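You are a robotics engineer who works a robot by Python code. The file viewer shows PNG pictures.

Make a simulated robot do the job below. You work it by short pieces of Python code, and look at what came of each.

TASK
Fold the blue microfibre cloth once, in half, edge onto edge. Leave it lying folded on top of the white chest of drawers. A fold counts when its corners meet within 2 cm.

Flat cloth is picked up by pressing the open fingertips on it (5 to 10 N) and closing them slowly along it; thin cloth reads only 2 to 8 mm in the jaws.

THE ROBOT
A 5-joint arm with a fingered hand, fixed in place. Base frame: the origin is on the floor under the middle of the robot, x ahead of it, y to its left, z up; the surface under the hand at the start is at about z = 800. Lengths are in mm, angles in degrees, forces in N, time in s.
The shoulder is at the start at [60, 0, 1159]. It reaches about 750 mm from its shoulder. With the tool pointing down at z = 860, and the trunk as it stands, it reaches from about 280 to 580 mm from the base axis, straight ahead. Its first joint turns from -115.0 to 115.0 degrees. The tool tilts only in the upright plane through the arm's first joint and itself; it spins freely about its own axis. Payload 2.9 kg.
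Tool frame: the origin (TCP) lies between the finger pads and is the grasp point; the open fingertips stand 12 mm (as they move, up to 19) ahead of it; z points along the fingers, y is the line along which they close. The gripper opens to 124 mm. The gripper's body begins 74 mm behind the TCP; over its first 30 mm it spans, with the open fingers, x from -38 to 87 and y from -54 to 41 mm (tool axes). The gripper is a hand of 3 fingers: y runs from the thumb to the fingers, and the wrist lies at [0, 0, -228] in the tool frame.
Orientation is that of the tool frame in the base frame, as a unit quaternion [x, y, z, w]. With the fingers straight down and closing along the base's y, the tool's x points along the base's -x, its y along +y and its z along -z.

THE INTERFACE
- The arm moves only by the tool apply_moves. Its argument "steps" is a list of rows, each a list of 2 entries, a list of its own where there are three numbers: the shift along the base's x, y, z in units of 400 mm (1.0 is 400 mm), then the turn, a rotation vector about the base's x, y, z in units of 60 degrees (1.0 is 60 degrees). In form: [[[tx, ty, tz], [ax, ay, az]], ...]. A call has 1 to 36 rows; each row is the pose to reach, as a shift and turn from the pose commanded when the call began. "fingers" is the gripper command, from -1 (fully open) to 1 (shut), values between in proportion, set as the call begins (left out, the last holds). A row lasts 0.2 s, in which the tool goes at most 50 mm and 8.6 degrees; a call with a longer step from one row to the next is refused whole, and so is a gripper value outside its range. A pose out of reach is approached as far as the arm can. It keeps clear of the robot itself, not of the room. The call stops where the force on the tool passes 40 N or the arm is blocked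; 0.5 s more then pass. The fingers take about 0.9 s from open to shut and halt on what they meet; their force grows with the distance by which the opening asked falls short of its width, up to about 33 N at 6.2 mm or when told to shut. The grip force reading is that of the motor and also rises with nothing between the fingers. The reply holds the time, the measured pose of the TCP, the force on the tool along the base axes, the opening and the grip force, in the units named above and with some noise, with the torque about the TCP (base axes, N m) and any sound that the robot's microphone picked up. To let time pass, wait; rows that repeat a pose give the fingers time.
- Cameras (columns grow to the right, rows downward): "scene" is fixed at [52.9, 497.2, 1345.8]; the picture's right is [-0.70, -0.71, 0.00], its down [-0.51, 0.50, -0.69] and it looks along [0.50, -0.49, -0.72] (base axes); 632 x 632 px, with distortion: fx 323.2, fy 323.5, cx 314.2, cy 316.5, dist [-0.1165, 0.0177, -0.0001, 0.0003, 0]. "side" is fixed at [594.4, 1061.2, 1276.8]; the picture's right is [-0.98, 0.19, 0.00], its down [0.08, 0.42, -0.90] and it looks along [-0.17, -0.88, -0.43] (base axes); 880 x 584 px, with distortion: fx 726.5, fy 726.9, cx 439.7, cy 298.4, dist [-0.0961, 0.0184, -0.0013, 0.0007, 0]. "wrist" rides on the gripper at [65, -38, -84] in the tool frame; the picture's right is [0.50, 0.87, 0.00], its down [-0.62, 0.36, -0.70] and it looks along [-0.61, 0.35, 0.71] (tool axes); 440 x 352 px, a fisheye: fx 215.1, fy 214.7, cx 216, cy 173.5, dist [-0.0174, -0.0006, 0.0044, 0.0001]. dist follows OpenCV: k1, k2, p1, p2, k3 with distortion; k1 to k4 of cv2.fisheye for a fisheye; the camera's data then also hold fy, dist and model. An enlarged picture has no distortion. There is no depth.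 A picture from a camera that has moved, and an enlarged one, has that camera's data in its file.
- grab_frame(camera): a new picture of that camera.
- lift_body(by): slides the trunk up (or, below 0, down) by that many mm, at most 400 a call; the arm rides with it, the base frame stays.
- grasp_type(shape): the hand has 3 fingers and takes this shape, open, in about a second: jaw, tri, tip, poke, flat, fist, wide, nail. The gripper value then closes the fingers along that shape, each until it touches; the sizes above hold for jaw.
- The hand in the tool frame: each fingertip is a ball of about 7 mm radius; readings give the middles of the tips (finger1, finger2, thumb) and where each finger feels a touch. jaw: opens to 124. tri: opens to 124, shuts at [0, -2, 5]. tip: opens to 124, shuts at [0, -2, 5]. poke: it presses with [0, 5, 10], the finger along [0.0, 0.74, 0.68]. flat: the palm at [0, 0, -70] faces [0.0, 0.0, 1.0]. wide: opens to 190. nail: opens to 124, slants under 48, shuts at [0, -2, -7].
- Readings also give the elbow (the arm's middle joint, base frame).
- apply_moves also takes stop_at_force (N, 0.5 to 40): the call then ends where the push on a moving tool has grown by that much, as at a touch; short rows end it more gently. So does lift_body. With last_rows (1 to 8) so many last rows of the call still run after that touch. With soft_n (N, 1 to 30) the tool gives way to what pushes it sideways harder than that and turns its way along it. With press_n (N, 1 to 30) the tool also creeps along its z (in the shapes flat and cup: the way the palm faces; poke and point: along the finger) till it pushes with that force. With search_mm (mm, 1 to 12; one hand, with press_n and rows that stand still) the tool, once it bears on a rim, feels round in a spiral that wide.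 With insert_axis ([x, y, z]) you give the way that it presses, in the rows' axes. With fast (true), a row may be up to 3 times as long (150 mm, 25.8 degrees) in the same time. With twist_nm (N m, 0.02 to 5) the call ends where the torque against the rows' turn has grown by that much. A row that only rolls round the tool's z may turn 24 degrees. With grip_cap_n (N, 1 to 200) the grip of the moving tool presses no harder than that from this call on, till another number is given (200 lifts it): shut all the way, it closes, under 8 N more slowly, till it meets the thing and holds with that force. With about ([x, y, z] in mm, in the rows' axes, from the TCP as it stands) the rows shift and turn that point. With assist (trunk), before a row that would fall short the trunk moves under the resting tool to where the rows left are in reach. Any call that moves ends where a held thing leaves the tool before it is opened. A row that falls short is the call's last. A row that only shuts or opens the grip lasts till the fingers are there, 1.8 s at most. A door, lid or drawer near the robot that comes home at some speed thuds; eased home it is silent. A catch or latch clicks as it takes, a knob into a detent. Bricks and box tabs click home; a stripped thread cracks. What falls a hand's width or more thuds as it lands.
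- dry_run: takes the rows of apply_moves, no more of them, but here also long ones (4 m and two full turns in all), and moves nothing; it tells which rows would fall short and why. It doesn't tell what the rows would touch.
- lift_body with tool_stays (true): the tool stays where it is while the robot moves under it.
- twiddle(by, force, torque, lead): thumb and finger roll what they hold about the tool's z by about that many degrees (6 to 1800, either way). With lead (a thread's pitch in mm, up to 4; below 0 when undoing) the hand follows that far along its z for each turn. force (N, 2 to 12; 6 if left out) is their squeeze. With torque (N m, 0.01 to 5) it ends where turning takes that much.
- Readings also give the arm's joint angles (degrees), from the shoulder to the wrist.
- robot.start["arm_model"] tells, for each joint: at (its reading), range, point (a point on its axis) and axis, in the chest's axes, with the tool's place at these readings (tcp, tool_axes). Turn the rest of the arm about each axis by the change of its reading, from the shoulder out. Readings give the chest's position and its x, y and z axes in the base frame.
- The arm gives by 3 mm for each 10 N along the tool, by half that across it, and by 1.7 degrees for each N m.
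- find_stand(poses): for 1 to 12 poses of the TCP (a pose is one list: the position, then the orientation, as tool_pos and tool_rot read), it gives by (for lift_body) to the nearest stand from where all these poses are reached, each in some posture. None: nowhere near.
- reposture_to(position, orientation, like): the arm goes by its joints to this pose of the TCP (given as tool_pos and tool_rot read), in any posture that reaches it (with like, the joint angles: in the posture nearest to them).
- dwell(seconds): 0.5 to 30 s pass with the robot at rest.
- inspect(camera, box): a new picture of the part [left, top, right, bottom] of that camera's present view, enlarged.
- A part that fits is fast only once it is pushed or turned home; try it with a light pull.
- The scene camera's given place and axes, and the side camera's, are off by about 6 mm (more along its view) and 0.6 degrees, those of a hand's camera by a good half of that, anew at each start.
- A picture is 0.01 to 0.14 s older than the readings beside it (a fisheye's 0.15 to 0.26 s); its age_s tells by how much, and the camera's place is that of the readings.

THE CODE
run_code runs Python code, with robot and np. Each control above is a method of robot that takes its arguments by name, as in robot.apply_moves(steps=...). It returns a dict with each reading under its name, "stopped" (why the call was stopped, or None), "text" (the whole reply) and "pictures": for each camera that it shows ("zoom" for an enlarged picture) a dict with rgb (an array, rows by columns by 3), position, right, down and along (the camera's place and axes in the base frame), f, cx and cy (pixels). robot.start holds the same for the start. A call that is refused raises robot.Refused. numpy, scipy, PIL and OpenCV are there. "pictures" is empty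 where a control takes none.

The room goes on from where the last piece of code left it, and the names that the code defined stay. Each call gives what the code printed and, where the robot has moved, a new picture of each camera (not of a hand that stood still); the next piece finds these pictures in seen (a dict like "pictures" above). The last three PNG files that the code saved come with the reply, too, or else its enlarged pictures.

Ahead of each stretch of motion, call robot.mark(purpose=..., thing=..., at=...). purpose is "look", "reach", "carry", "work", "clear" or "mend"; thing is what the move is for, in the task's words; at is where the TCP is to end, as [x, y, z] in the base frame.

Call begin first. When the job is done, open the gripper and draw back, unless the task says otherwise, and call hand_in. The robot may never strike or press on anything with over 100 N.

Request:
begin()

```text
The code runs in /workdir/runs/start0.
time_s: 0.0
tool_pos: [377.9, -70.1, 1073.3]
tool_rot: [0.001, 1.0, 0.0, 0.0]
contact_force: [0.3, 1.1, -0.4]
moment: [-0.02, 0.01, -0.02]
grip_width: 124.1
grip_force: 0.1
shape: jaw
fingertips: [[59.4, 34.6, 5.4], [-58.5, 34.2, 5.6], [-0.4, -68.6, 5.0]]
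joint angles: [12.6, 19.9, 0.0, 110.2, 0.0, 49.8, -102.6]
elbow: [188.9, -28.3, 1425.0]
trunk travel left (down, up): [-700.0, 290.0]
chest position: [0.1, 1.2, 1159.9]
chest axes: [[1.0, 0.0004, -0.0004], [-0.0004, 1.0, -0.0008], [0.0004, 0.0008, 1.0]]
at 0 s; pictures: scene, wrist, side
```

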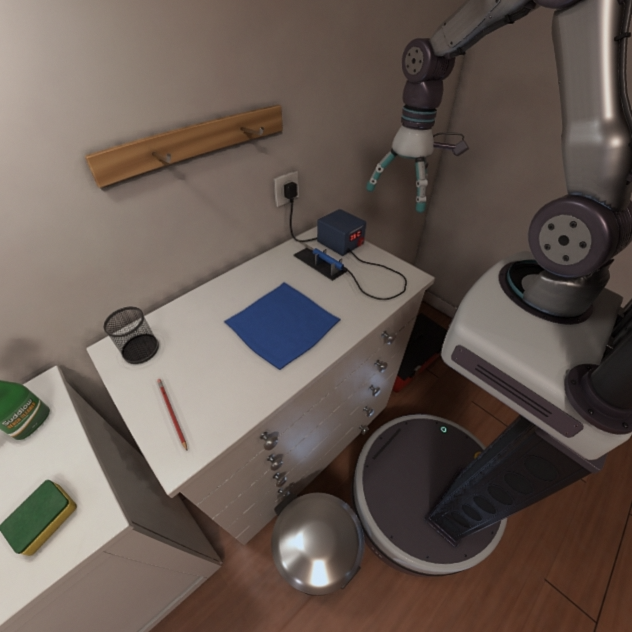

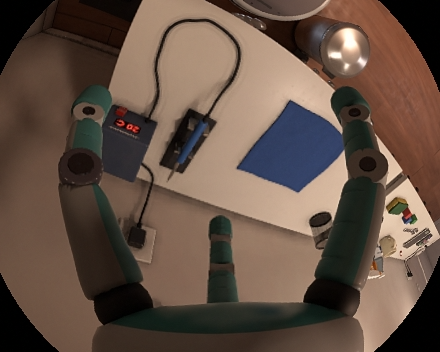

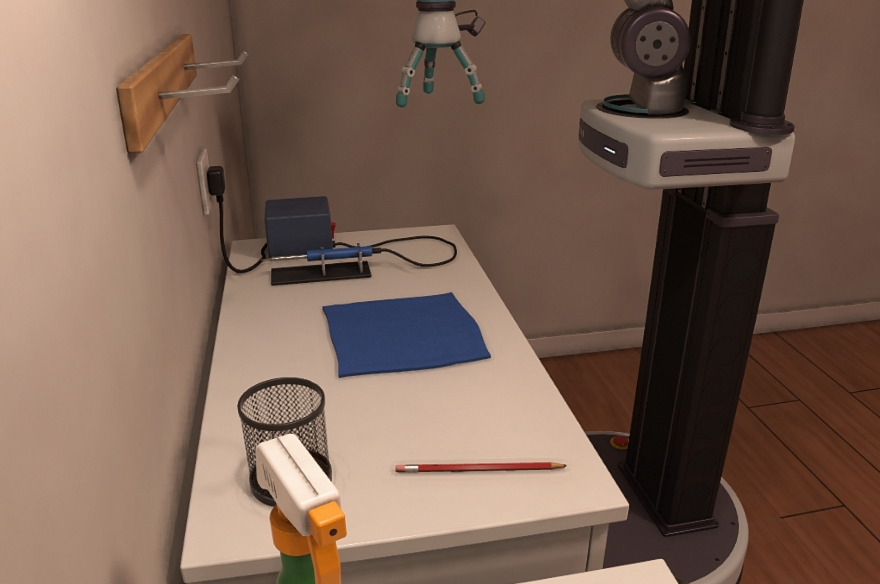

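```python
import cv2
from PIL import Image
print(robot.start.keys())
for k,v in robot.start['pictures'].items():
    print(k,{kk:(vv if kk!='rgb' else vv.shape) for kk,vv in v.items()})
print(robot.start['arm_model'])
z1=robot.inspect(camera='scene',box=[210,260,360,390])
z2=robot.inspect(camera='side',box=[305,260,505,400])
for z in (z1,z2):
    print(z['text'])
    print({kk:(vv if kk!='rgb' else vv.shape) for kk,vv in z['pictures']['zoom'].items()})
```

```text
dict_keys(['stopped', 'text', 'time_s', 'tool_pos', 'tool_rot', 'contact_force', 'moment', 'grip_width', 'grip_force', 'shape', 'fingertips', 'joint angles', 'elbow', 'trunk travel left (down, up)', 'chest position', 'chest axes', 'pictures', 'arm_model'])
scene {'position': array([  52.9,  497.2, 1345.8]), 'right': array([-0.7009, -0.7133,  0.    ]), 'down': array([-0.5131,  0.5041, -0.6947]), 'along': array([ 0.4955, -0.4869, -0.7193]), 'f': 323.2, 'cx': 314.2, 'cy': 316.5, 'fy': 323.5, 'dist': array([-1.165e-01,  1.770e-02, -1.000e-04,  3.000e-04,  0.000e+00]), 'model': 'radial', 'age_s': 0.077, 'rgb': (632, 632, 3)}
wrist {'position': array([ 312. , -108. , 1157.4]), 'right': array([-0.4987,  0.8668, -0.0021]), 'down': array([0.6179, 0.3573, 0.7003]), 'along': array([ 0.6078,  0.348 , -0.7139]), 'f': 215.1, 'cx': 216.0, 'cy': 173.5, 'fy': 214.7, 'dist': array([-0.0174, -0.0006,  0.0044,  0.0001]), 'model': 'fisheye', 'age_s': 0.189, 'rgb': (352, 440, 3)}
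side {'position': array([ 594.4, 1061.2, 1276.8]), 'right': array([-0.9811,  0.1936,  0.    ]), 'down': array([ 0.0839,  0.425 , -0.9013]), 'along': array([-0.1745, -0.8843, -0.4332]), 'f': 726.5, 'cx': 439.7, 'cy': 298.4, 'fy': 726.9, 'dist': array([-0.0961,  0.0184, -0.0013,  0.0007,  0.    ]), 'model': 'radial', 'age_s': 0.081, 'rgb': (584, 880, 3)}
{'at': [12.6, 19.94, 0.0, 110.23, 0.0, 49.83, -102.61], 'range': [[-112.0, 112.0], [-18.0, 155.0], [0.0, 0.0], [2.0, 147.0], [0.0, 0.0], [-115.0, 115.0], [-172.0, 172.0]], 'point': [[59.6, -0.9, -99.9], [59.6, -1.0, 0.1], [88.9, -7.6, 83.0], [187.5, -29.8, 265.1], [262.2, -46.5, 243.6], [377.0, -72.0, 144.4], [377.0, -72.0, 74.4]], 'axis': [[0.0004, 0.0008, -1.0], [0.2181, 0.9759, 0.0009], [0.0, 0.0, 0.0], [0.2181, 0.9759, 0.0009], [0.0, 0.0, 0.0], [0.2181, 0.9759, 0.0009], [0.0004, 0.0008, -1.0]], 'slides': [False, False, False, False, False, False, False], 'tcp': [377.1, -71.8, -83.8], 'tool_axes': [[-1.0, -0.0003, -0.0004], [-0.0003, 1.0, 0.0008], [0.0004, 0.0008, -1.0]]}
4.15 times; it has an f, cx and cy of its own
{'position': array([  52.9,  497.2, 1345.8]), 'right': array([-0.7009, -0.7133,  0.    ]), 'down': array([-0.5131,  0.5041, -0.6947]), 'along': array([ 0.4955, -0.4869, -0.7193]), 'f': 1341.2, 'cx': 440.4, 'cy': 279.8, 'age_s': 0.077, 'rgb': (632, 632, 3)}
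4.13 times; it has an f, cx and cy of its own
{'position': array([ 594.4, 1061.2, 1276.8]), 'right': array([-0.9811,  0.1936,  0.    ]), 'down': array([ 0.0839,  0.425 , -0.9013]), 'along': array([-0.1745, -0.8843, -0.4332]), 'f': 2997.4, 'cx': 584.5, 'cy': 158.6, 'age_s': 0.081, 'rgb': (580, 880, 3)}
at 0 s; pictures: 002_zoom.png, 003_zoom.png
```

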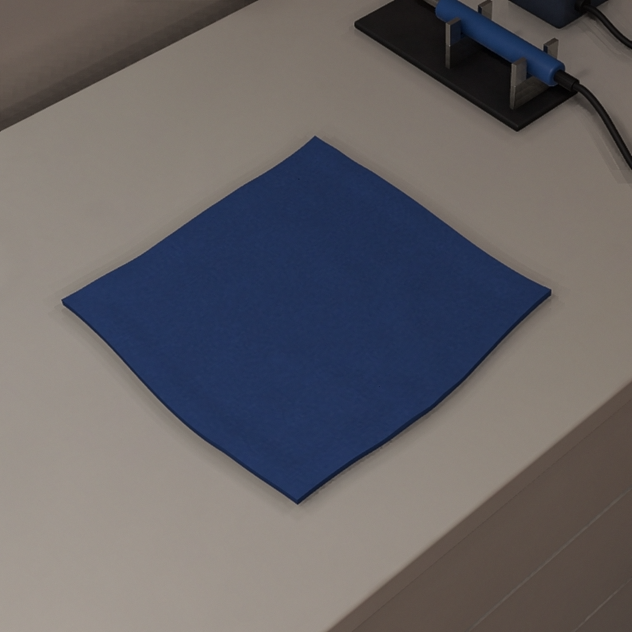

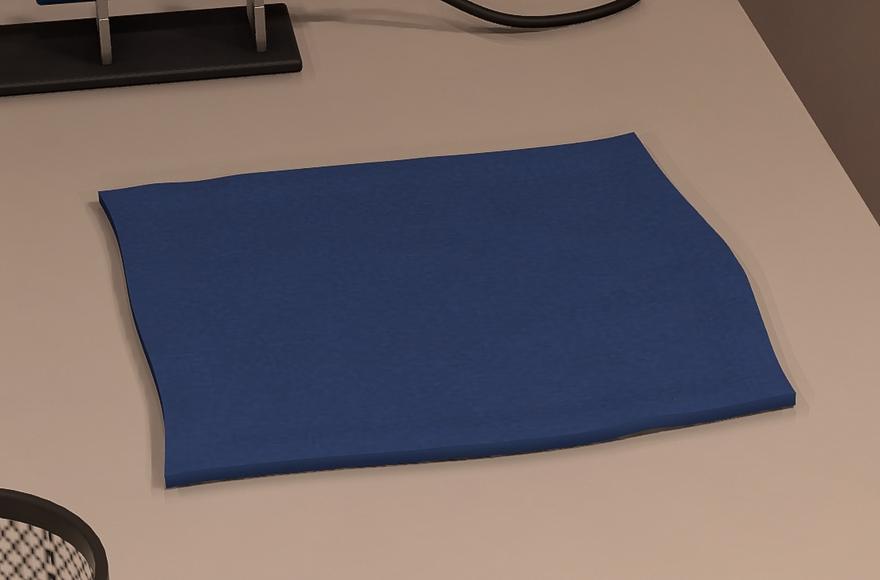

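```python
def ray(p,u,v):
    if 'dist' in p:
        K=np.array([[p['f'],0,p['cx']],[0,p['fy'],p['cy']],[0,0,1.]])
        pt=np.array([[[u,v]]],float)
        if p['model']=='fisheye': x,y=cv2.fisheye.undistortPoints(pt,K,np.array(p['dist']))[0,0]
        else: x,y=cv2.undistortPointsIter(pt,K,np.array(p['dist']),None,None,(3,100,1e-9))[0,0]
    else:
        x=(u-p['cx'])/p['f'];y=(v-p['cy'])/p['f']
    d=x*np.array(p['right'])+y*np.array(p['down'])+np.array(p['along'])
    return np.array(p['position'],float),d/np.linalg.norm(d)
def onz(p,u,v,z):
    o,d=ray(p,u,v);return o+d*(z-o[2])/d[2]
def tri(*rs):
    A=np.zeros((3,3));b=np.zeros(3)
    for o,d in rs:
        M=np.eye(3)-np.outer(d,d);A+=M;b+=M@o
    X=np.linalg.solve(A,b)
    return X,[round(float(np.linalg.norm(np.cross(X-o,d))),1) for o,d in rs]
def proj(p,X):
    X=np.atleast_2d(X)-np.array(p['position'])
    c=np.stack([X@p['right'],X@p['down'],X@p['along']],1)
    if 'dist' in p:
        K=np.array([[p['f'],0,p['cx']],[0,p['fy'],p['cy']],[0,0,1.]])
        if p['model']=='fisheye': return cv2.fisheye.projectPoints(c[None],np.zeros(3),np.zeros(3),K,np.array(p['dist']))[0][0]
        return cv2.projectPoints(c,np.zeros(3),np.zeros(3),K,np.array(p['dist']))[0][:,0]
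    return np.stack([p['cx']+p['f']*c[:,0]/c[:,2],p['cy']+p['f']*c[:,1]/c[:,2]],1)
np.set_printoptions(precision=1,suppress=True)
S=z1['pictures']['zoom'];D=z2['pictures']['zoom'];W=robot.start['pictures']['wrist']
sc=dict(A=(315,136),B=(551,290),C=(298,499),D=(62,300))
sd=dict(A=(99,191),B=(634,132),C=(795,392),D=(165,476))
for k in sc:
    X,e=tri(ray(S,*sc[k]),ray(D,*sd[k]));print(k,X,e,onz(S,*sc[k],804),onz(D,*sd[k],804),proj(W,X))
z3=robot.inspect(camera='wrist',box=[220,85,360,205])
print({kk:(vv if kk!='rgb' else vv.shape) for kk,vv in z3['pictures']['zoom'].items()})
```

```text
A [576.7  94.  802.7] [4.0, 4.0] [570.5  98.7 804. ] [578.7  88.7 804. ] [[235.4 167.9]]
B [380.9  88.7 805.4] [4.6, 4.6] [377.3  92.  804. ] [381.5  77.3 804. ] [[290.6 100.8]]
C [371.4 281.4 805.3] [3.2, 3.2] [369.1 283.3 804. ] [371.9 274.5 804. ] [[349.8 142.9]]
D [567.4 287.9 802. ] [3.0, 3.0] [561.9 290.8 804. ] [569.1 286.3 804. ] [[296.7 192.2]]
{'position': array([ 312. , -108. , 1157.4]), 'right': array([-0.5,  0.9, -0. ]), 'down': array([0.6, 0.4, 0.7]), 'along': array([ 0.6,  0.3, -0.7]), 'f': 518.5, 'cx': -9.8, 'cy': 312.3, 'age_s': 0.189, 'rgb': (440, 440, 3)}
at 0 s; pictures: 004_zoom.png
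```

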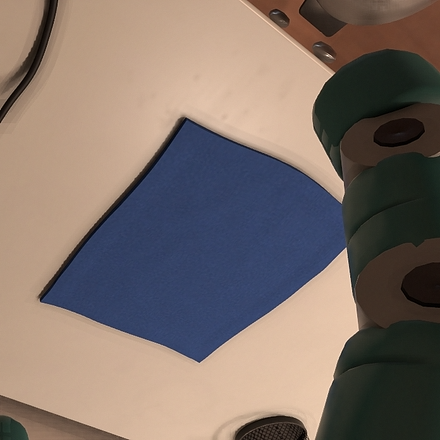

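```python
Wz=z3['pictures']['zoom']
wr=dict(A=(42,301),B=(186,119),D=(200,362))
for k in wr:
    X,e=tri(ray(S,*sc[k]),ray(D,*sd[k]),ray(Wz,*wr[k]));print(k,X,e,onz(Wz,*wr[k],804))
def top(p,z=804,x0=330,x1=630,y0=40,y1=340,s=2):
    # picture: up = +x, left = +y
    xs=x1-np.arange((x1-x0)*s)/s; ys=y1-np.arange((y1-y0)*s)/s
    Xg,Yg=np.meshgrid(xs,ys,indexing='ij')
    P=np.stack([Xg.ravel(),Yg.ravel(),np.full(Xg.size,z)],1).astype(float)
    uv=proj(p,P).reshape(Xg.shape+(2,)).astype(np.float32)
    im=cv2.remap(np.ascontiguousarray(p['rgb']),uv[...,0],uv[...,1],cv2.INTER_LINEAR)
    im=np.clip(im.astype(float)*1.4,0,255).astype(np.uint8)
    for x in range(int(np.ceil(x0/50)*50),x1,50):
        cv2.line(im,(0,(x1-x)*s),(im.shape[1],(x1-x)*s),(255,255,0),1);cv2.putText(im,str(x),(2,(x1-x)*s-2),0,.4,(255,0,0))
    for y in range(int(np.ceil(y0/50)*50),y1,50):
        cv2.line(im,((y1-y)*s,0),((y1-y)*s,im.shape[0]),(255,255,0),1);cv2.putText(im,str(y),((y1-y)*s+2,12),0,.4,(255,0,0))
    return im
Image.fromarray(np.hstack([top(S),top(D),top(Wz)])).save('top0.png')
S0=robot.start['pictures']['scene'];D0=robot.start['pictures']['side']
print('hook tips',tri(ray(S0,168,156),ray(D0,236,78)),tri(ray(S0,261,129),ray(D0,245,54)))
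print('chest corners',onz(S0,435,278,800),onz(S0,169,495,800),onz(S0,87,348,800),onz(D0,628,505,800),onz(D0,456,225,800),onz(D0,233,241,800))
print('iron stand',onz(S0,333,280,803),onz(S0,294,255,803))
print('pen cup',onz(S0,140,348,803))
```

```text
A [575.5  97.  804.8] [4.1, 4.5, 1.3] [575.8  98.8 804. ]
B [380.8  88.1 804.9] [4.4, 4.7, 0.5] [380.5  88.3 804. ]
D [566.1 290.  804.1] [3.2, 3.6, 1.5] [565.9 292.  804. ]
hook tips (array([ 651.5,  274. , 1157.7]), [4.7, 4.7]) (array([ 652.8,   64.3, 1157.3]), [4.4, 4.4])
chest corners [ 302.9 -207.   800. ] [309.1 570.3 800. ] [720. 566. 800.] [313.7 572.4 800. ] [ 308.7 -224.9  800. ] [ 726.9 -223.   800. ]
iron stand [487.2   1.3 803. ] [642.8  -1.  803. ]
pen cup [627.4 471.8 803. ]
at 0 s; pictures: top0.png
```

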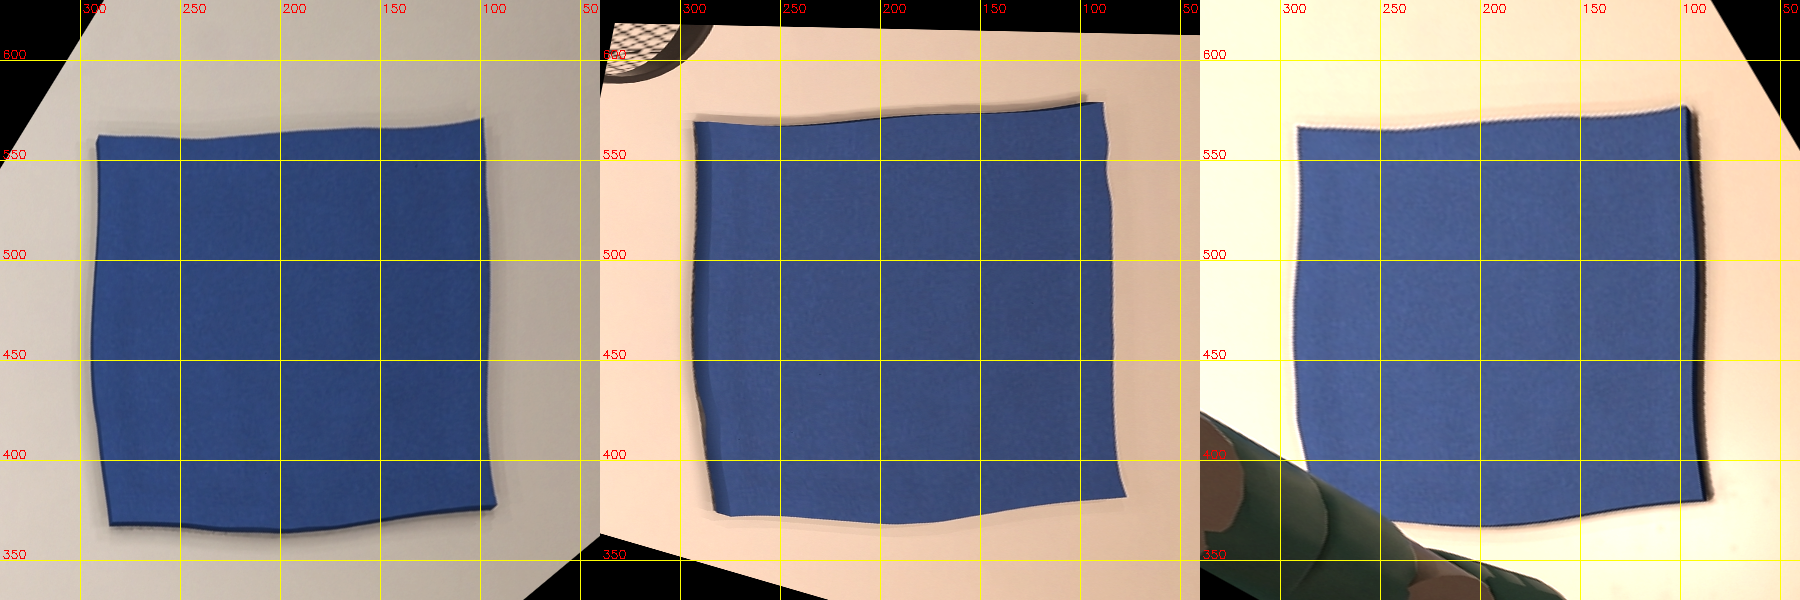

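```python
import time,os
print(os.cpu_count())
p0=np.array(robot.start['tool_pos'])
def row(p,rv=(0,0,0),base=None):
    return [list((np.array(p,float)-base)/400),list(np.array(rv,float)/60)]
r=robot.dry_run(steps=[row(p,(0,0,2.5),p0) for p in ([477,92,850],[477,92,812],[473,190,900],[469,290,825],[468,305,830],[468,305,900])])
print(r['text'])
z4=robot.inspect(camera='side',box=[330,335,420,390])
z5=robot.inspect(camera='side',box=[410,325,500,380])
```

```text
2
every row is in reach
fingertips at the last pose, as now bent (base frame): [[407.0, 336.0, 897.0], [525.0, 341.0, 897.0], [471.0, 235.0, 897.0]]
at 0 s; pictures: scene, wrist, side, 006_zoom.png, 007_zoom.png
```

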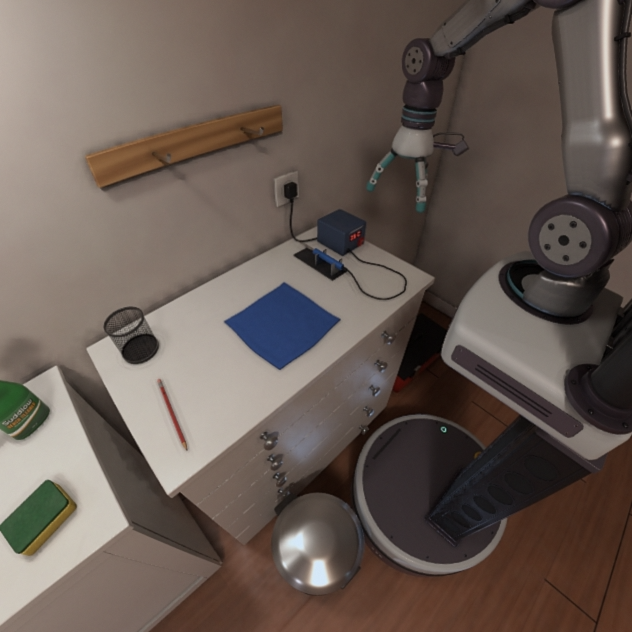

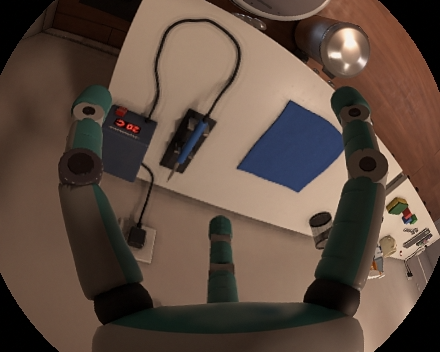

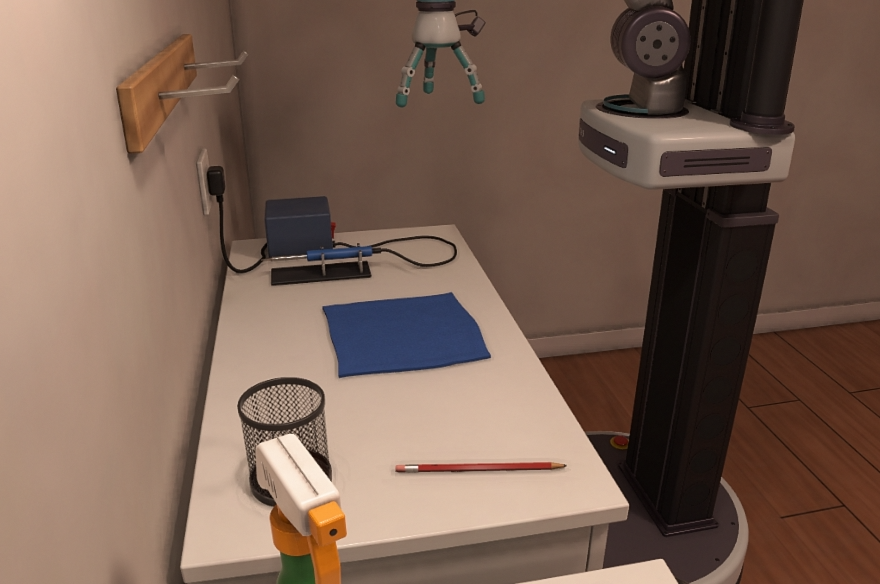

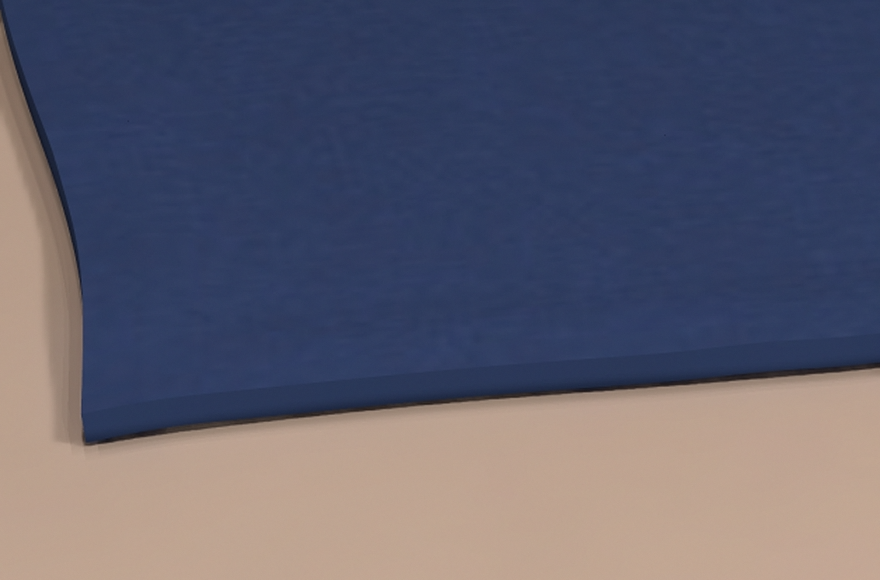

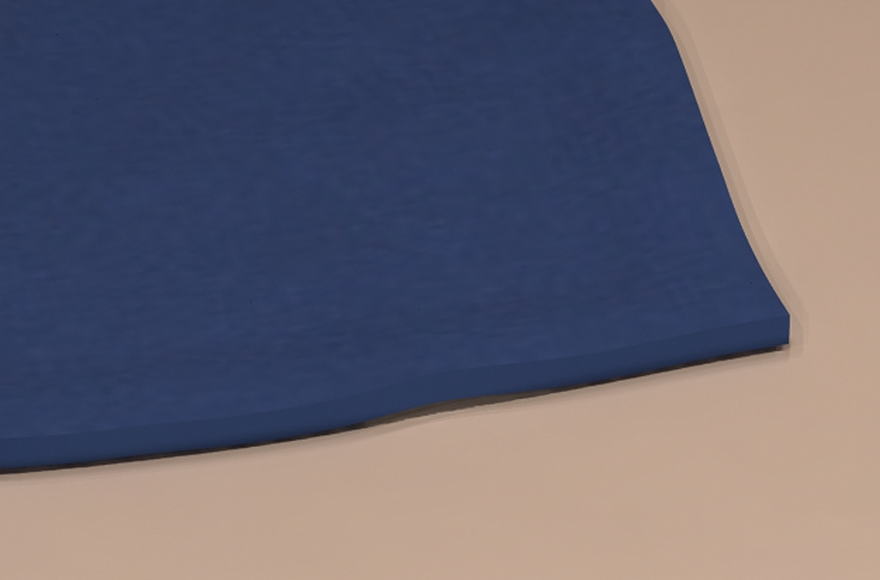

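```python
import shutil,importlib.util
print([ (c,shutil.which(c)) for c in ('gcc','cc','clang')], [(m,bool(importlib.util.find_spec(m))) for m in ('numba','matplotlib')])
```

```text
[('gcc', None), ('cc', None), ('clang', None)] [('numba', False), ('matplotlib', False)]
at 0 s; pictures: none, as the robot has not moved
```

```python
import scipy.sparse as sp
N=13;Ls=0.194;h=Ls/(N-1);idx=lambda i,j:i*N+j   # i along x (edge), j along y (fold way)
U=np.array([[(i-(N-1)/2)*h,j*h,0] for i in range(N) for j in range(N)])
E=[];kind=[]
for i in range(N):
    for j in range(N):
        if i+1<N:E.append((idx(i,j),idx(i+1,j)));kind.append(0)
        if j+1<N:E.append((idx(i,j),idx(i,j+1)));kind.append(0)
        if i+1<N and j+1<N:
            E.append((idx(i,j),idx(i+1,j+1)) if (i+j)%2==0 else (idx(i+1,j),idx(i,j+1)));kind.append(1)
E=np.array(E);kind=np.array(kind)
G=sp.csr_matrix((np.r_[-np.ones(len(E)),np.ones(len(E))],(np.r_[np.arange(len(E)),np.arange(len(E))],np.r_[E[:,0],E[:,1]])),shape=(len(E),N*N)).astype(np.float32)
GT=G.T.tocsr();l0=np.linalg.norm(G@U,axis=1).astype(np.float32)
d1=sp.diags([-1.,1.],[0,1],shape=(N-1,N));d2=sp.diags([1.,-2.,1.],[0,1,2],shape=(N-2,N));I=sp.eye(N)
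Luu=sp.kron(d2,I);Lvv=sp.kron(I,d2);Luv=sp.kron(d1,d1)
Q=((Luu.T@Luu+Lvv.T@Lvv+2*Luv.T@Luv)/h**2).tocsr().astype(np.float32)
def wts(u,v):
    a=u/h+(N-1)/2;b=v/h;i=min(int(a),N-2);j=min(int(b),N-2);a-=i;b-=j
    w=np.zeros(N*N);w[idx(i,j)]=(1-a)*(1-b);w[idx(i+1,j)]=a*(1-b);w[idx(i,j+1)]=(1-a)*b;w[idx(i+1,j+1)]=a*b;return w
def sim(cfgs,T=5.5,dt=4e-4,snaps=(1.0,1.6,2.2,2.8,3.4,4.3,5.45)):
    nb=len(cfgs);m=1e-4;rho=m/h**2
    B=np.array([rho*9.81*(c['leg']*1e-3)**3 for c in cfgs],np.float32)
    K=np.stack([np.where(kind==0,60.,60.*c['sh']) for c in cfgs],1).astype(np.float32)
    mu=np.array([c.get('mu',.5) for c in cfgs],np.float32)
    X=np.repeat(U[:,None,:],nb,2-1).transpose(0,2,1).astype(np.float32).copy() # n,3,nb
    for b,c in enumerate(cfgs):
        X[:,2,b]+=0.002*np.exp(-((U[:,0]-c.get('u0',0))/0.012)**2)
    V=np.zeros_like(X)
    Wt=np.stack([np.stack([wts(*p) for p in c['pts']]) for c in cfgs]).astype(np.float32) # nb,2,n
    ts=np.arange(0,T,0.02);P=np.array([[c['path'](t) for c in cfgs] for t in np.r_[ts,T,T+.02]],np.float32) # t,nb,2,3
    out=[];sn=[int(s/dt) for s in snaps]
    for s in range(int(T/dt)):
        t=s*dt;Xf=X.reshape(N*N,-1)
        d=(G@Xf).reshape(-1,3,nb);l=np.sqrt((d*d).sum(1))
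        F=-(GT@(d*(K*(1-l0[:,None]/l))[:,None,:]).reshape(len(E),-1)).reshape(X.shape)-(Q@Xf).reshape(X.shape)*B
        if t<4.4:
            k=int(t/.02);a=t/.02-k;tg=P[k]*(1-a)+P[k+1]*a
            cur=Wt@X.transpose(2,0,1);F+=(Wt.transpose(0,2,1)@((tg-cur)*100.)).transpose(1,2,0)
        V+=F*(dt/m);V[:,2]-=9.81*dt;V*=(1-12*dt)
        pen=np.maximum(-(X[:,2]/dt+V[:,2]),0);V[:,2]+=pen
        vt=np.sqrt(V[:,0]**2+V[:,1]**2)+1e-9;sc_=np.maximum(0,1-mu*pen/vt);V[:,0]*=sc_;V[:,1]*=sc_
        X+=V*dt
        if s in sn: out.append(X.transpose(2,0,1).copy()*1000)
    return np.array(out)
def mk(leg,sh,H,g='dart',end=0.0,zend=.015,u0=0,dep=.012):
    if g=='dart': pts=[(u0-.024,dep),(u0+.024,dep)]
    else: pts=[(u0-.004,dep),(u0+.004,dep)]
    def path(t):
        a=np.clip(t/.8,0,1);s=np.clip((t-1)/3,0,1);th=np.pi*s
        y=dep+(Ls-2*dep+end)*(1-np.cos(th))/2;z=H*np.sin(th)+zend*s
        w=abs(pts[0][0]-u0);w=w+(min(w,.008)-w)*a
        return [[u0-w,y,z],[u0+w,y,z]]
    return dict(leg=leg,sh=sh,pts=pts,path=path,u0=u0,name=f'L{leg} sh{sh} H{H} {g} u{u0}')
def draw(out,cfgs,sel=None,s=0.7):
    rows=[]
    for b,c in enumerate(cfgs):
        ims=[]
        for k in (sel or range(len(out))):
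            im=np.full((190,180,3),255,np.uint8);Xs=out[k,b]
            fs=[[idx(i,j),idx(i+1,j),idx(i+1,j+1),idx(i,j+1)] for i in range(N-1) for j in range(N-1)]
            fs.sort(key=lambda f:Xs[f,2].mean()-0.02*U[f,1].mean()*1000)
            for f in fs:
                q=Xs[f];n=np.cross(q[2]-q[0],q[3]-q[1]);n/=np.linalg.norm(n)+1e-9
                col=(np.array([60,90,220]) if n[2]>0 else np.array([230,120,50]))*(.5+.5*abs(n[2]))
                pp=np.stack([90+q[:,0]*s,175-q[:,1]*s],1).astype(np.int32)
                cv2.fillPoly(im,[pp],tuple(map(int,col)));cv2.polylines(im,[pp],True,(0,0,0),1)
            ims.append(im)
        cv2.putText(ims[0],c['name'],(2,12),0,.38,(0,0,0));rows.append(np.hstack(ims))
    return rows
def errs(out,cfgs):
    for b,c in enumerate(cfgs):
        s=''
        for k in (-2,-1):
            Xs=out[k,b];s+=f" | {Xs[idx(0,0)]-Xs[idx(0,N-1)]} {Xs[idx(N//2,0)]-Xs[idx(N//2,N-1)]}"
        print(c['name'],s,Xs[idx(N//2,N-1),1].round(0))
cf=[mk(L,sh,H) for L in (8,13,19) for sh in (1,.002) for H in (.085,.055,.03)]
t=time.time();o=sim(cf);print(time.time()-t);errs(o,cf)
rows=draw(o,cf,sel=[2,4,5,6]);Image.fromarray(np.hstack([np.vstack(rows[i*6:(i+1)*6]) for i in range(3)])).save('sim1.png')
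```

```text
9.905153751373291
L8 sh1 H0.085 dart u0  | [114.8  -9.8  -0. ] [ 4.2 -0.9 33.6] | [111.1  -9.8   0. ] [-11.5   5.8  13.4] 192.0
L8 sh1 H0.055 dart u0  | [ 80.5 -20.4  -0. ] [-12.1   3.9  22.3] | [ 81.2 -22.   -0. ] [-7.9  3.6 12.4] 192.0
L8 sh1 H0.03 dart u0  | [117.4 -64.4  -0. ] [ -9.  -23.2  -1.3] | [117.6 -64.1  -0. ] [ -7.4 -23.9  -1.8] 212.0
L8 sh0.002 H0.085 dart u0  | [ 92.3 -53.7  -0. ] [-10.6 -27.9   0. ] | [ 92.3 -53.8  -0. ] [-16.3 -27.5   0. ] 195.0
L8 sh0.002 H0.055 dart u0  | [ 97.7 -75.2  -0. ] [  1.3 -26.    7.7] | [ 98.3 -76.3  -0. ] [  1.6 -25.4   0. ] 202.0
L8 sh0.002 H0.03 dart u0  | [ 89.7 -75.7   0. ] [ -0.1 -25.   15.6] | [ 92.5 -82.3   0. ] [ 1.9 -3.6 13.9] 203.0
L13 sh1 H0.085 dart u0  | [110.1 -41.8  -0. ] [ 9.5  0.7 -3.6] | [109.7 -40.3   0. ] [ 13.  -16.8  -6.1] 194.0
L13 sh1 H0.055 dart u0  | [ 67.2 -41.4  -0. ] [-12.7 -10.3  24.2] | [ 68.5 -45.4  -0. ] [ -8.3 -40.4  19. ] 200.0
L13 sh1 H0.03 dart u0  | [ 75.5 -30.9  -0. ] [  5.2 -20.   26.3] | [ 76.4 -36.8  -0. ] [  4.5 -32.3   7.7] 221.0
L13 sh0.002 H0.085 dart u0  | [ 67.4 -28.9  -0. ] [ 6.3 14.3  4. ] | [ 66.5 -28.2  -0. ] [ 5.6 28.   0. ] 190.0
L13 sh0.002 H0.055 dart u0  | [ 74.  -62.5  -0. ] [  1.3 -10.2  35.4] | [ 73.8 -62.8  -0. ] [ 1.1 -2.4  0. ] 204.0
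L13 sh0.002 H0.03 dart u0  | [ 81.4 -70.4   0. ] [ 0.3 -0.7  3.2] | [ 82.9 -72.3   0. ] [ 0.3  0.2 -0. ] 202.0
L19 sh1 H0.085 dart u0  | [18.5 15.2  0. ] [-13.8  -1.5  12. ] | [16.3 13.5  0. ] [-15.2   0.    0. ] 197.0
L19 sh1 H0.055 dart u0  | [51.9 16.5 -0. ] [-2.5 -4.7 30.6] | [50.5 15.7 -0. ] [-3.1 -2.8  8.9] 197.0
L19 sh1 H0.03 dart u0  | [ 70.4 -48.5   0. ] [-0.4 -2.  37.8] | [ 63.3 -34.    0. ] [ 0.2 32.4 -0. ] 183.0
L19 sh0.002 H0.085 dart u0  | [ 51.4 -29.   -0. ] [-0.3 14.7 33. ] | [ 46.9 -28.1  -0. ] [-0.5 27.4 -0. ] 187.0
L19 sh0.002 H0.055 dart u0  | [ 52.3 -52.7  -0. ] [-0.5  4.4 36. ] | [ 41.7 -51.5  -0. ] [-8.4  0.7 -0. ] 198.0
L19 sh0.002 H0.03 dart u0  | [ 53.3 -56.5  -0. ] [-2.2 -0.7 35.9] | [ 42.2 -57.3  -0. ] [-1.4 -0.3  0.7] 201.0
at 0 s; pictures: none, as the robot has not moved
```

View /workdir/runs/start0/sim1.png

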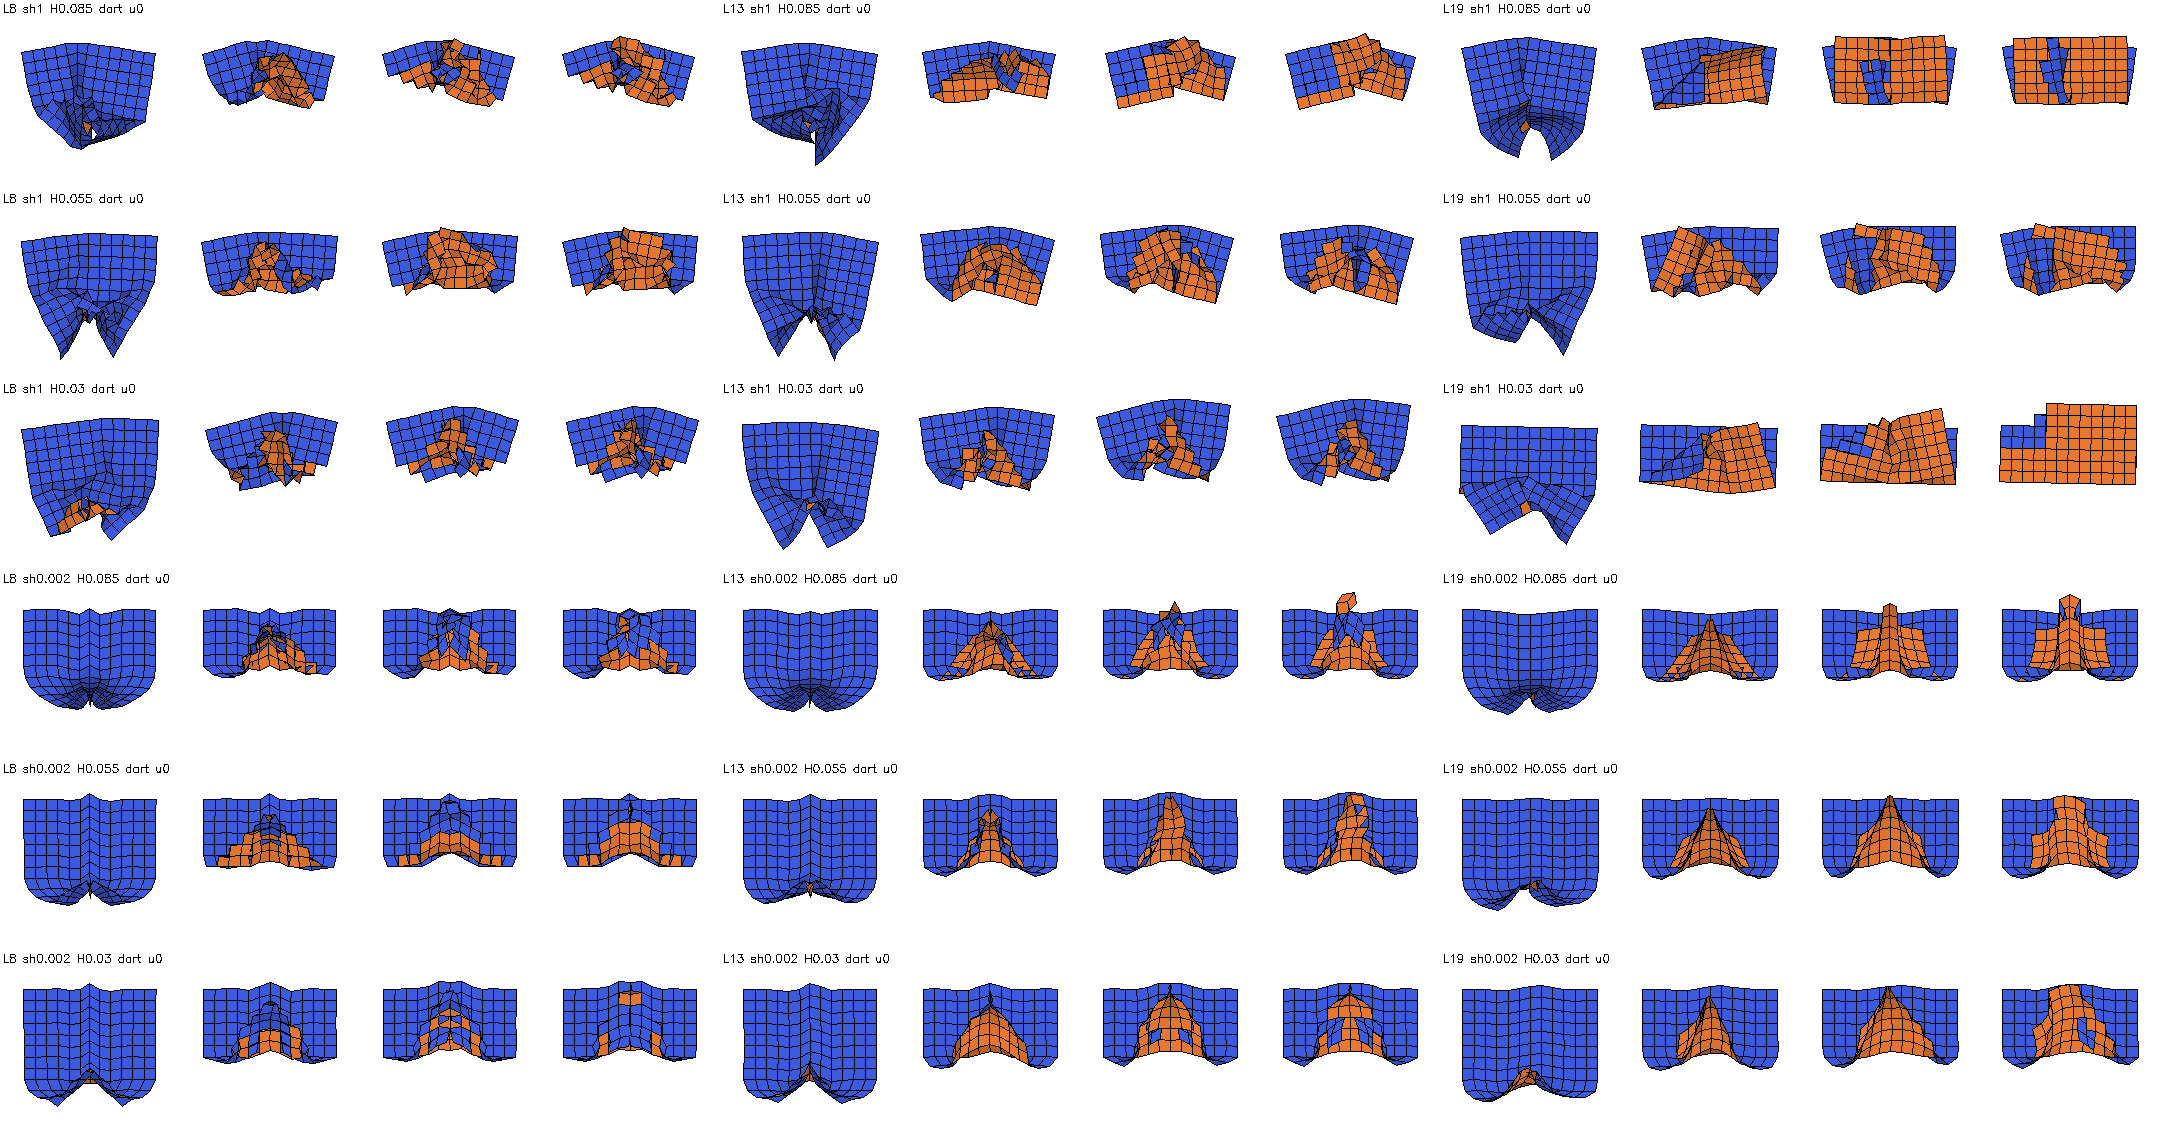

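```python
def mk2(leg,sh,H,g,u0=0,zend=.015,end=0.0):
    dep=.006
    if g=='point': pts=[(u0,dep)]*3;fin=pts
    if g=='ridge': pts=[(u0,dep),(u0,dep+.046),(u0,dep+.046)];fin=[(u0,dep+.016),(u0,dep+.030),(u0,dep+.030)]
    if g=='triP': pts=[(u0,dep),(u0-.024,dep+.042),(u0+.024,dep+.042)];fin=[(u0,dep+.018),(u0-.008,dep+.033),(u0+.008,dep+.033)]
    if g=='triQ': pts=[(u0,dep+.042),(u0-.024,dep),(u0+.024,dep)];fin=[(u0,dep+.024),(u0-.008,dep+.009),(u0+.008,dep+.009)]
    a0=np.array(pts);a1=np.array(fin);yc=a1[:,1].mean()
    def path(t):
        a=np.clip(t/.8,0,1);s=np.clip((t-1)/3,0,1);th=np.pi*s
        y=(Ls-2*yc+end)*(1-np.cos(th))/2;z=H*np.sin(th)+zend*s
        q=a0+(a1-a0)*a
        return np.c_[q[:,0],q[:,1]+y,np.full(3,z)]
    return dict(leg=leg,sh=sh,pts=pts,path=path,u0=u0,g=g,name=f'L{leg} sh{sh} H{H} {g} u{u0}')
cf=[mk2(L,1,H,g) for L in (13,19,26) for g in ('point','ridge','triP','triQ') for H in (.075,.04)]
t=time.time();o=sim(cf);print(time.time()-t);errs(o,cf)
rows=draw(o,cf,sel=[2,4,6]);Image.fromarray(np.hstack([np.vstack(rows[i*8:(i+1)*8]) for i in range(3)])).save('sim2.png')
```

```text
10.391403198242188
L13 sh1 H0.075 point u0  | [ 97.5 -96.3  -0. ] [-0.  -7.  19.4] | [ 97.5 -96.3  -0. ] [-0.   0.2 -0. ] 199.0
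L13 sh1 H0.04 point u0  | [ 69.8 -87.6  -0. ] [ 0.  -1.1 16.6] | [ 68.8 -87.6  -0. ] [ 0.  -3.1 18.9] 195.0
L13 sh1 H0.075 ridge u0  | [ 58.5 -76.2   0. ] [  0.2 -21.6  10.9] | [ 59.1 -74.9   0. ] [  8.5 -24.7   2.2] 178.0
L13 sh1 H0.04 ridge u0  | [ 42.8 -92.8  -0. ] [ -8.7 -30.9  19.2] | [ 37.7 -93.6  -0. ] [ -4.2 -40.1  21.7] 184.0
L13 sh1 H0.075 triP u0  | [ 65.1 -67.6   0.6] [ -0.1 -53.1   4. ] | [ 63.5 -68.2  -0. ] [ -5.4 -52.7  -3.6] 200.0
L13 sh1 H0.04 triP u0  | [ 61.9 -73.6  -0. ] [  5.  -48.6  -6.8] | [ 60.6 -73.   -0. ] [ 18.5 -60.  -21. ] 204.0
L13 sh1 H0.075 triQ u0  | [ 55.8 -62.4  -0. ] [-0.  -0.4 36.3] | [ 16.5 -35.   -0. ] [-0.   5.5 13.3] 172.0
L13 sh1 H0.04 triQ u0  | [ 90.8 -47.3   6.3] [ 0.   9.  27.2] | [ 89.3 -46.4   8.2] [ 0.   0.  37.8] 178.0
L19 sh1 H0.075 point u0  | [ 1.5  0.7 -0. ] [-0.  -2.4 16.2] | [-0.1 -0.1 -0. ] [-0.   0.1  0. ] 196.0
L19 sh1 H0.04 point u0  | [ 1.6  0.8 -0. ] [ 0.  -0.9 15.6] | [-0.1 -0.1 -0. ] [0.  0.1 0. ] 195.0
L19 sh1 H0.075 ridge u0  | [ 54.4 -81.8  -0. ] [ -2.5 -58.7  17. ] | [ 52.4 -83.   -0. ] [ -0.1 -63.6  27.1] 206.0
L19 sh1 H0.04 ridge u0  | [ 21.4 -91.   -0. ] [ -4.9 -37.5  21.1] | [ 21.2 -92.7  -0. ] [ -1.6 -43.4  21.2] 192.0
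L19 sh1 H0.075 triP u0  | [ 80.3 -92.6  -0. ] [ -2.2 -66.2   7.1] | [  76.2 -100.5   -0. ] [  6.8 -65.9  -4.6] 214.0
L19 sh1 H0.04 triP u0  | [  70.4 -104.1   -0. ] [ -3.5 -72.9   4.9] | [  71.8 -104.1   -0. ] [  3.3 -67.9  -5.9] 220.0
L19 sh1 H0.075 triQ u0  | [ 60.5 -45.4   0. ] [ 0.  -0.3  0.3] | [ -0.  -32.4  -0. ] [  0.  -32.3  -0. ] 176.0
L19 sh1 H0.04 triQ u0  | [ 48.6 -62.2   5.2] [-0.  12.7 31.3] | [ -0.  -32.3  -0. ] [ -0.  -32.4   0. ] 171.0
L26 sh1 H0.075 point u0  | [ 1.3  0.7 -0. ] [ 0.  -1.6 16.1] | [-0.1 -0.  -0. ] [-0.   0.1  0. ] 195.0
L26 sh1 H0.04 point u0  | [1.4 0.7 0. ] [-0.  -1.  15.9] | [-0.1 -0.1  0. ] [-0.   0.1  0. ] 195.0
L26 sh1 H0.075 ridge u0  | [126.6 -69.5  -0. ] [  0.9 -24.2  10.6] | [127.5 -68.1  -0. ] [ 0.7 12.3 30.7] 174.0
L26 sh1 H0.04 ridge u0  | [ -0.  -52.2  25.8] [ -1.2 -42.7  11.5] | [ 0.5 32.5 -0. ] [ 0.4 32.4 -0. ] 192.0
L26 sh1 H0.075 triP u0  | [  57.2 -110.5   -0. ] [ -2.6 -46.1  20.7] | [ -0.5 -64.8   0. ] [ -0.4 -64.6  -0. ] 196.0
L26 sh1 H0.04 triP u0  | [  31.9 -193.7   -0. ] [  -3.6 -155.    21. ] | [  -3.7 -193.9   -0. ] [  -3.8 -194.     0. ] 300.0
L26 sh1 H0.075 triQ u0  | [ 31.3 -53.2   0. ] [ 11.8 -13.6   5.9] | [ -0.1 -32.3  -0. ] [ -0.  -32.3  -0. ] 179.0
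L26 sh1 H0.04 triQ u0  | [ 40.2 -84.6   0. ] [  0.  -12.5  21.3] | [ 0.  32.4 -0. ] [ 0.  32.4  0. ] 202.0
at 0 s; pictures: sim2.png
```

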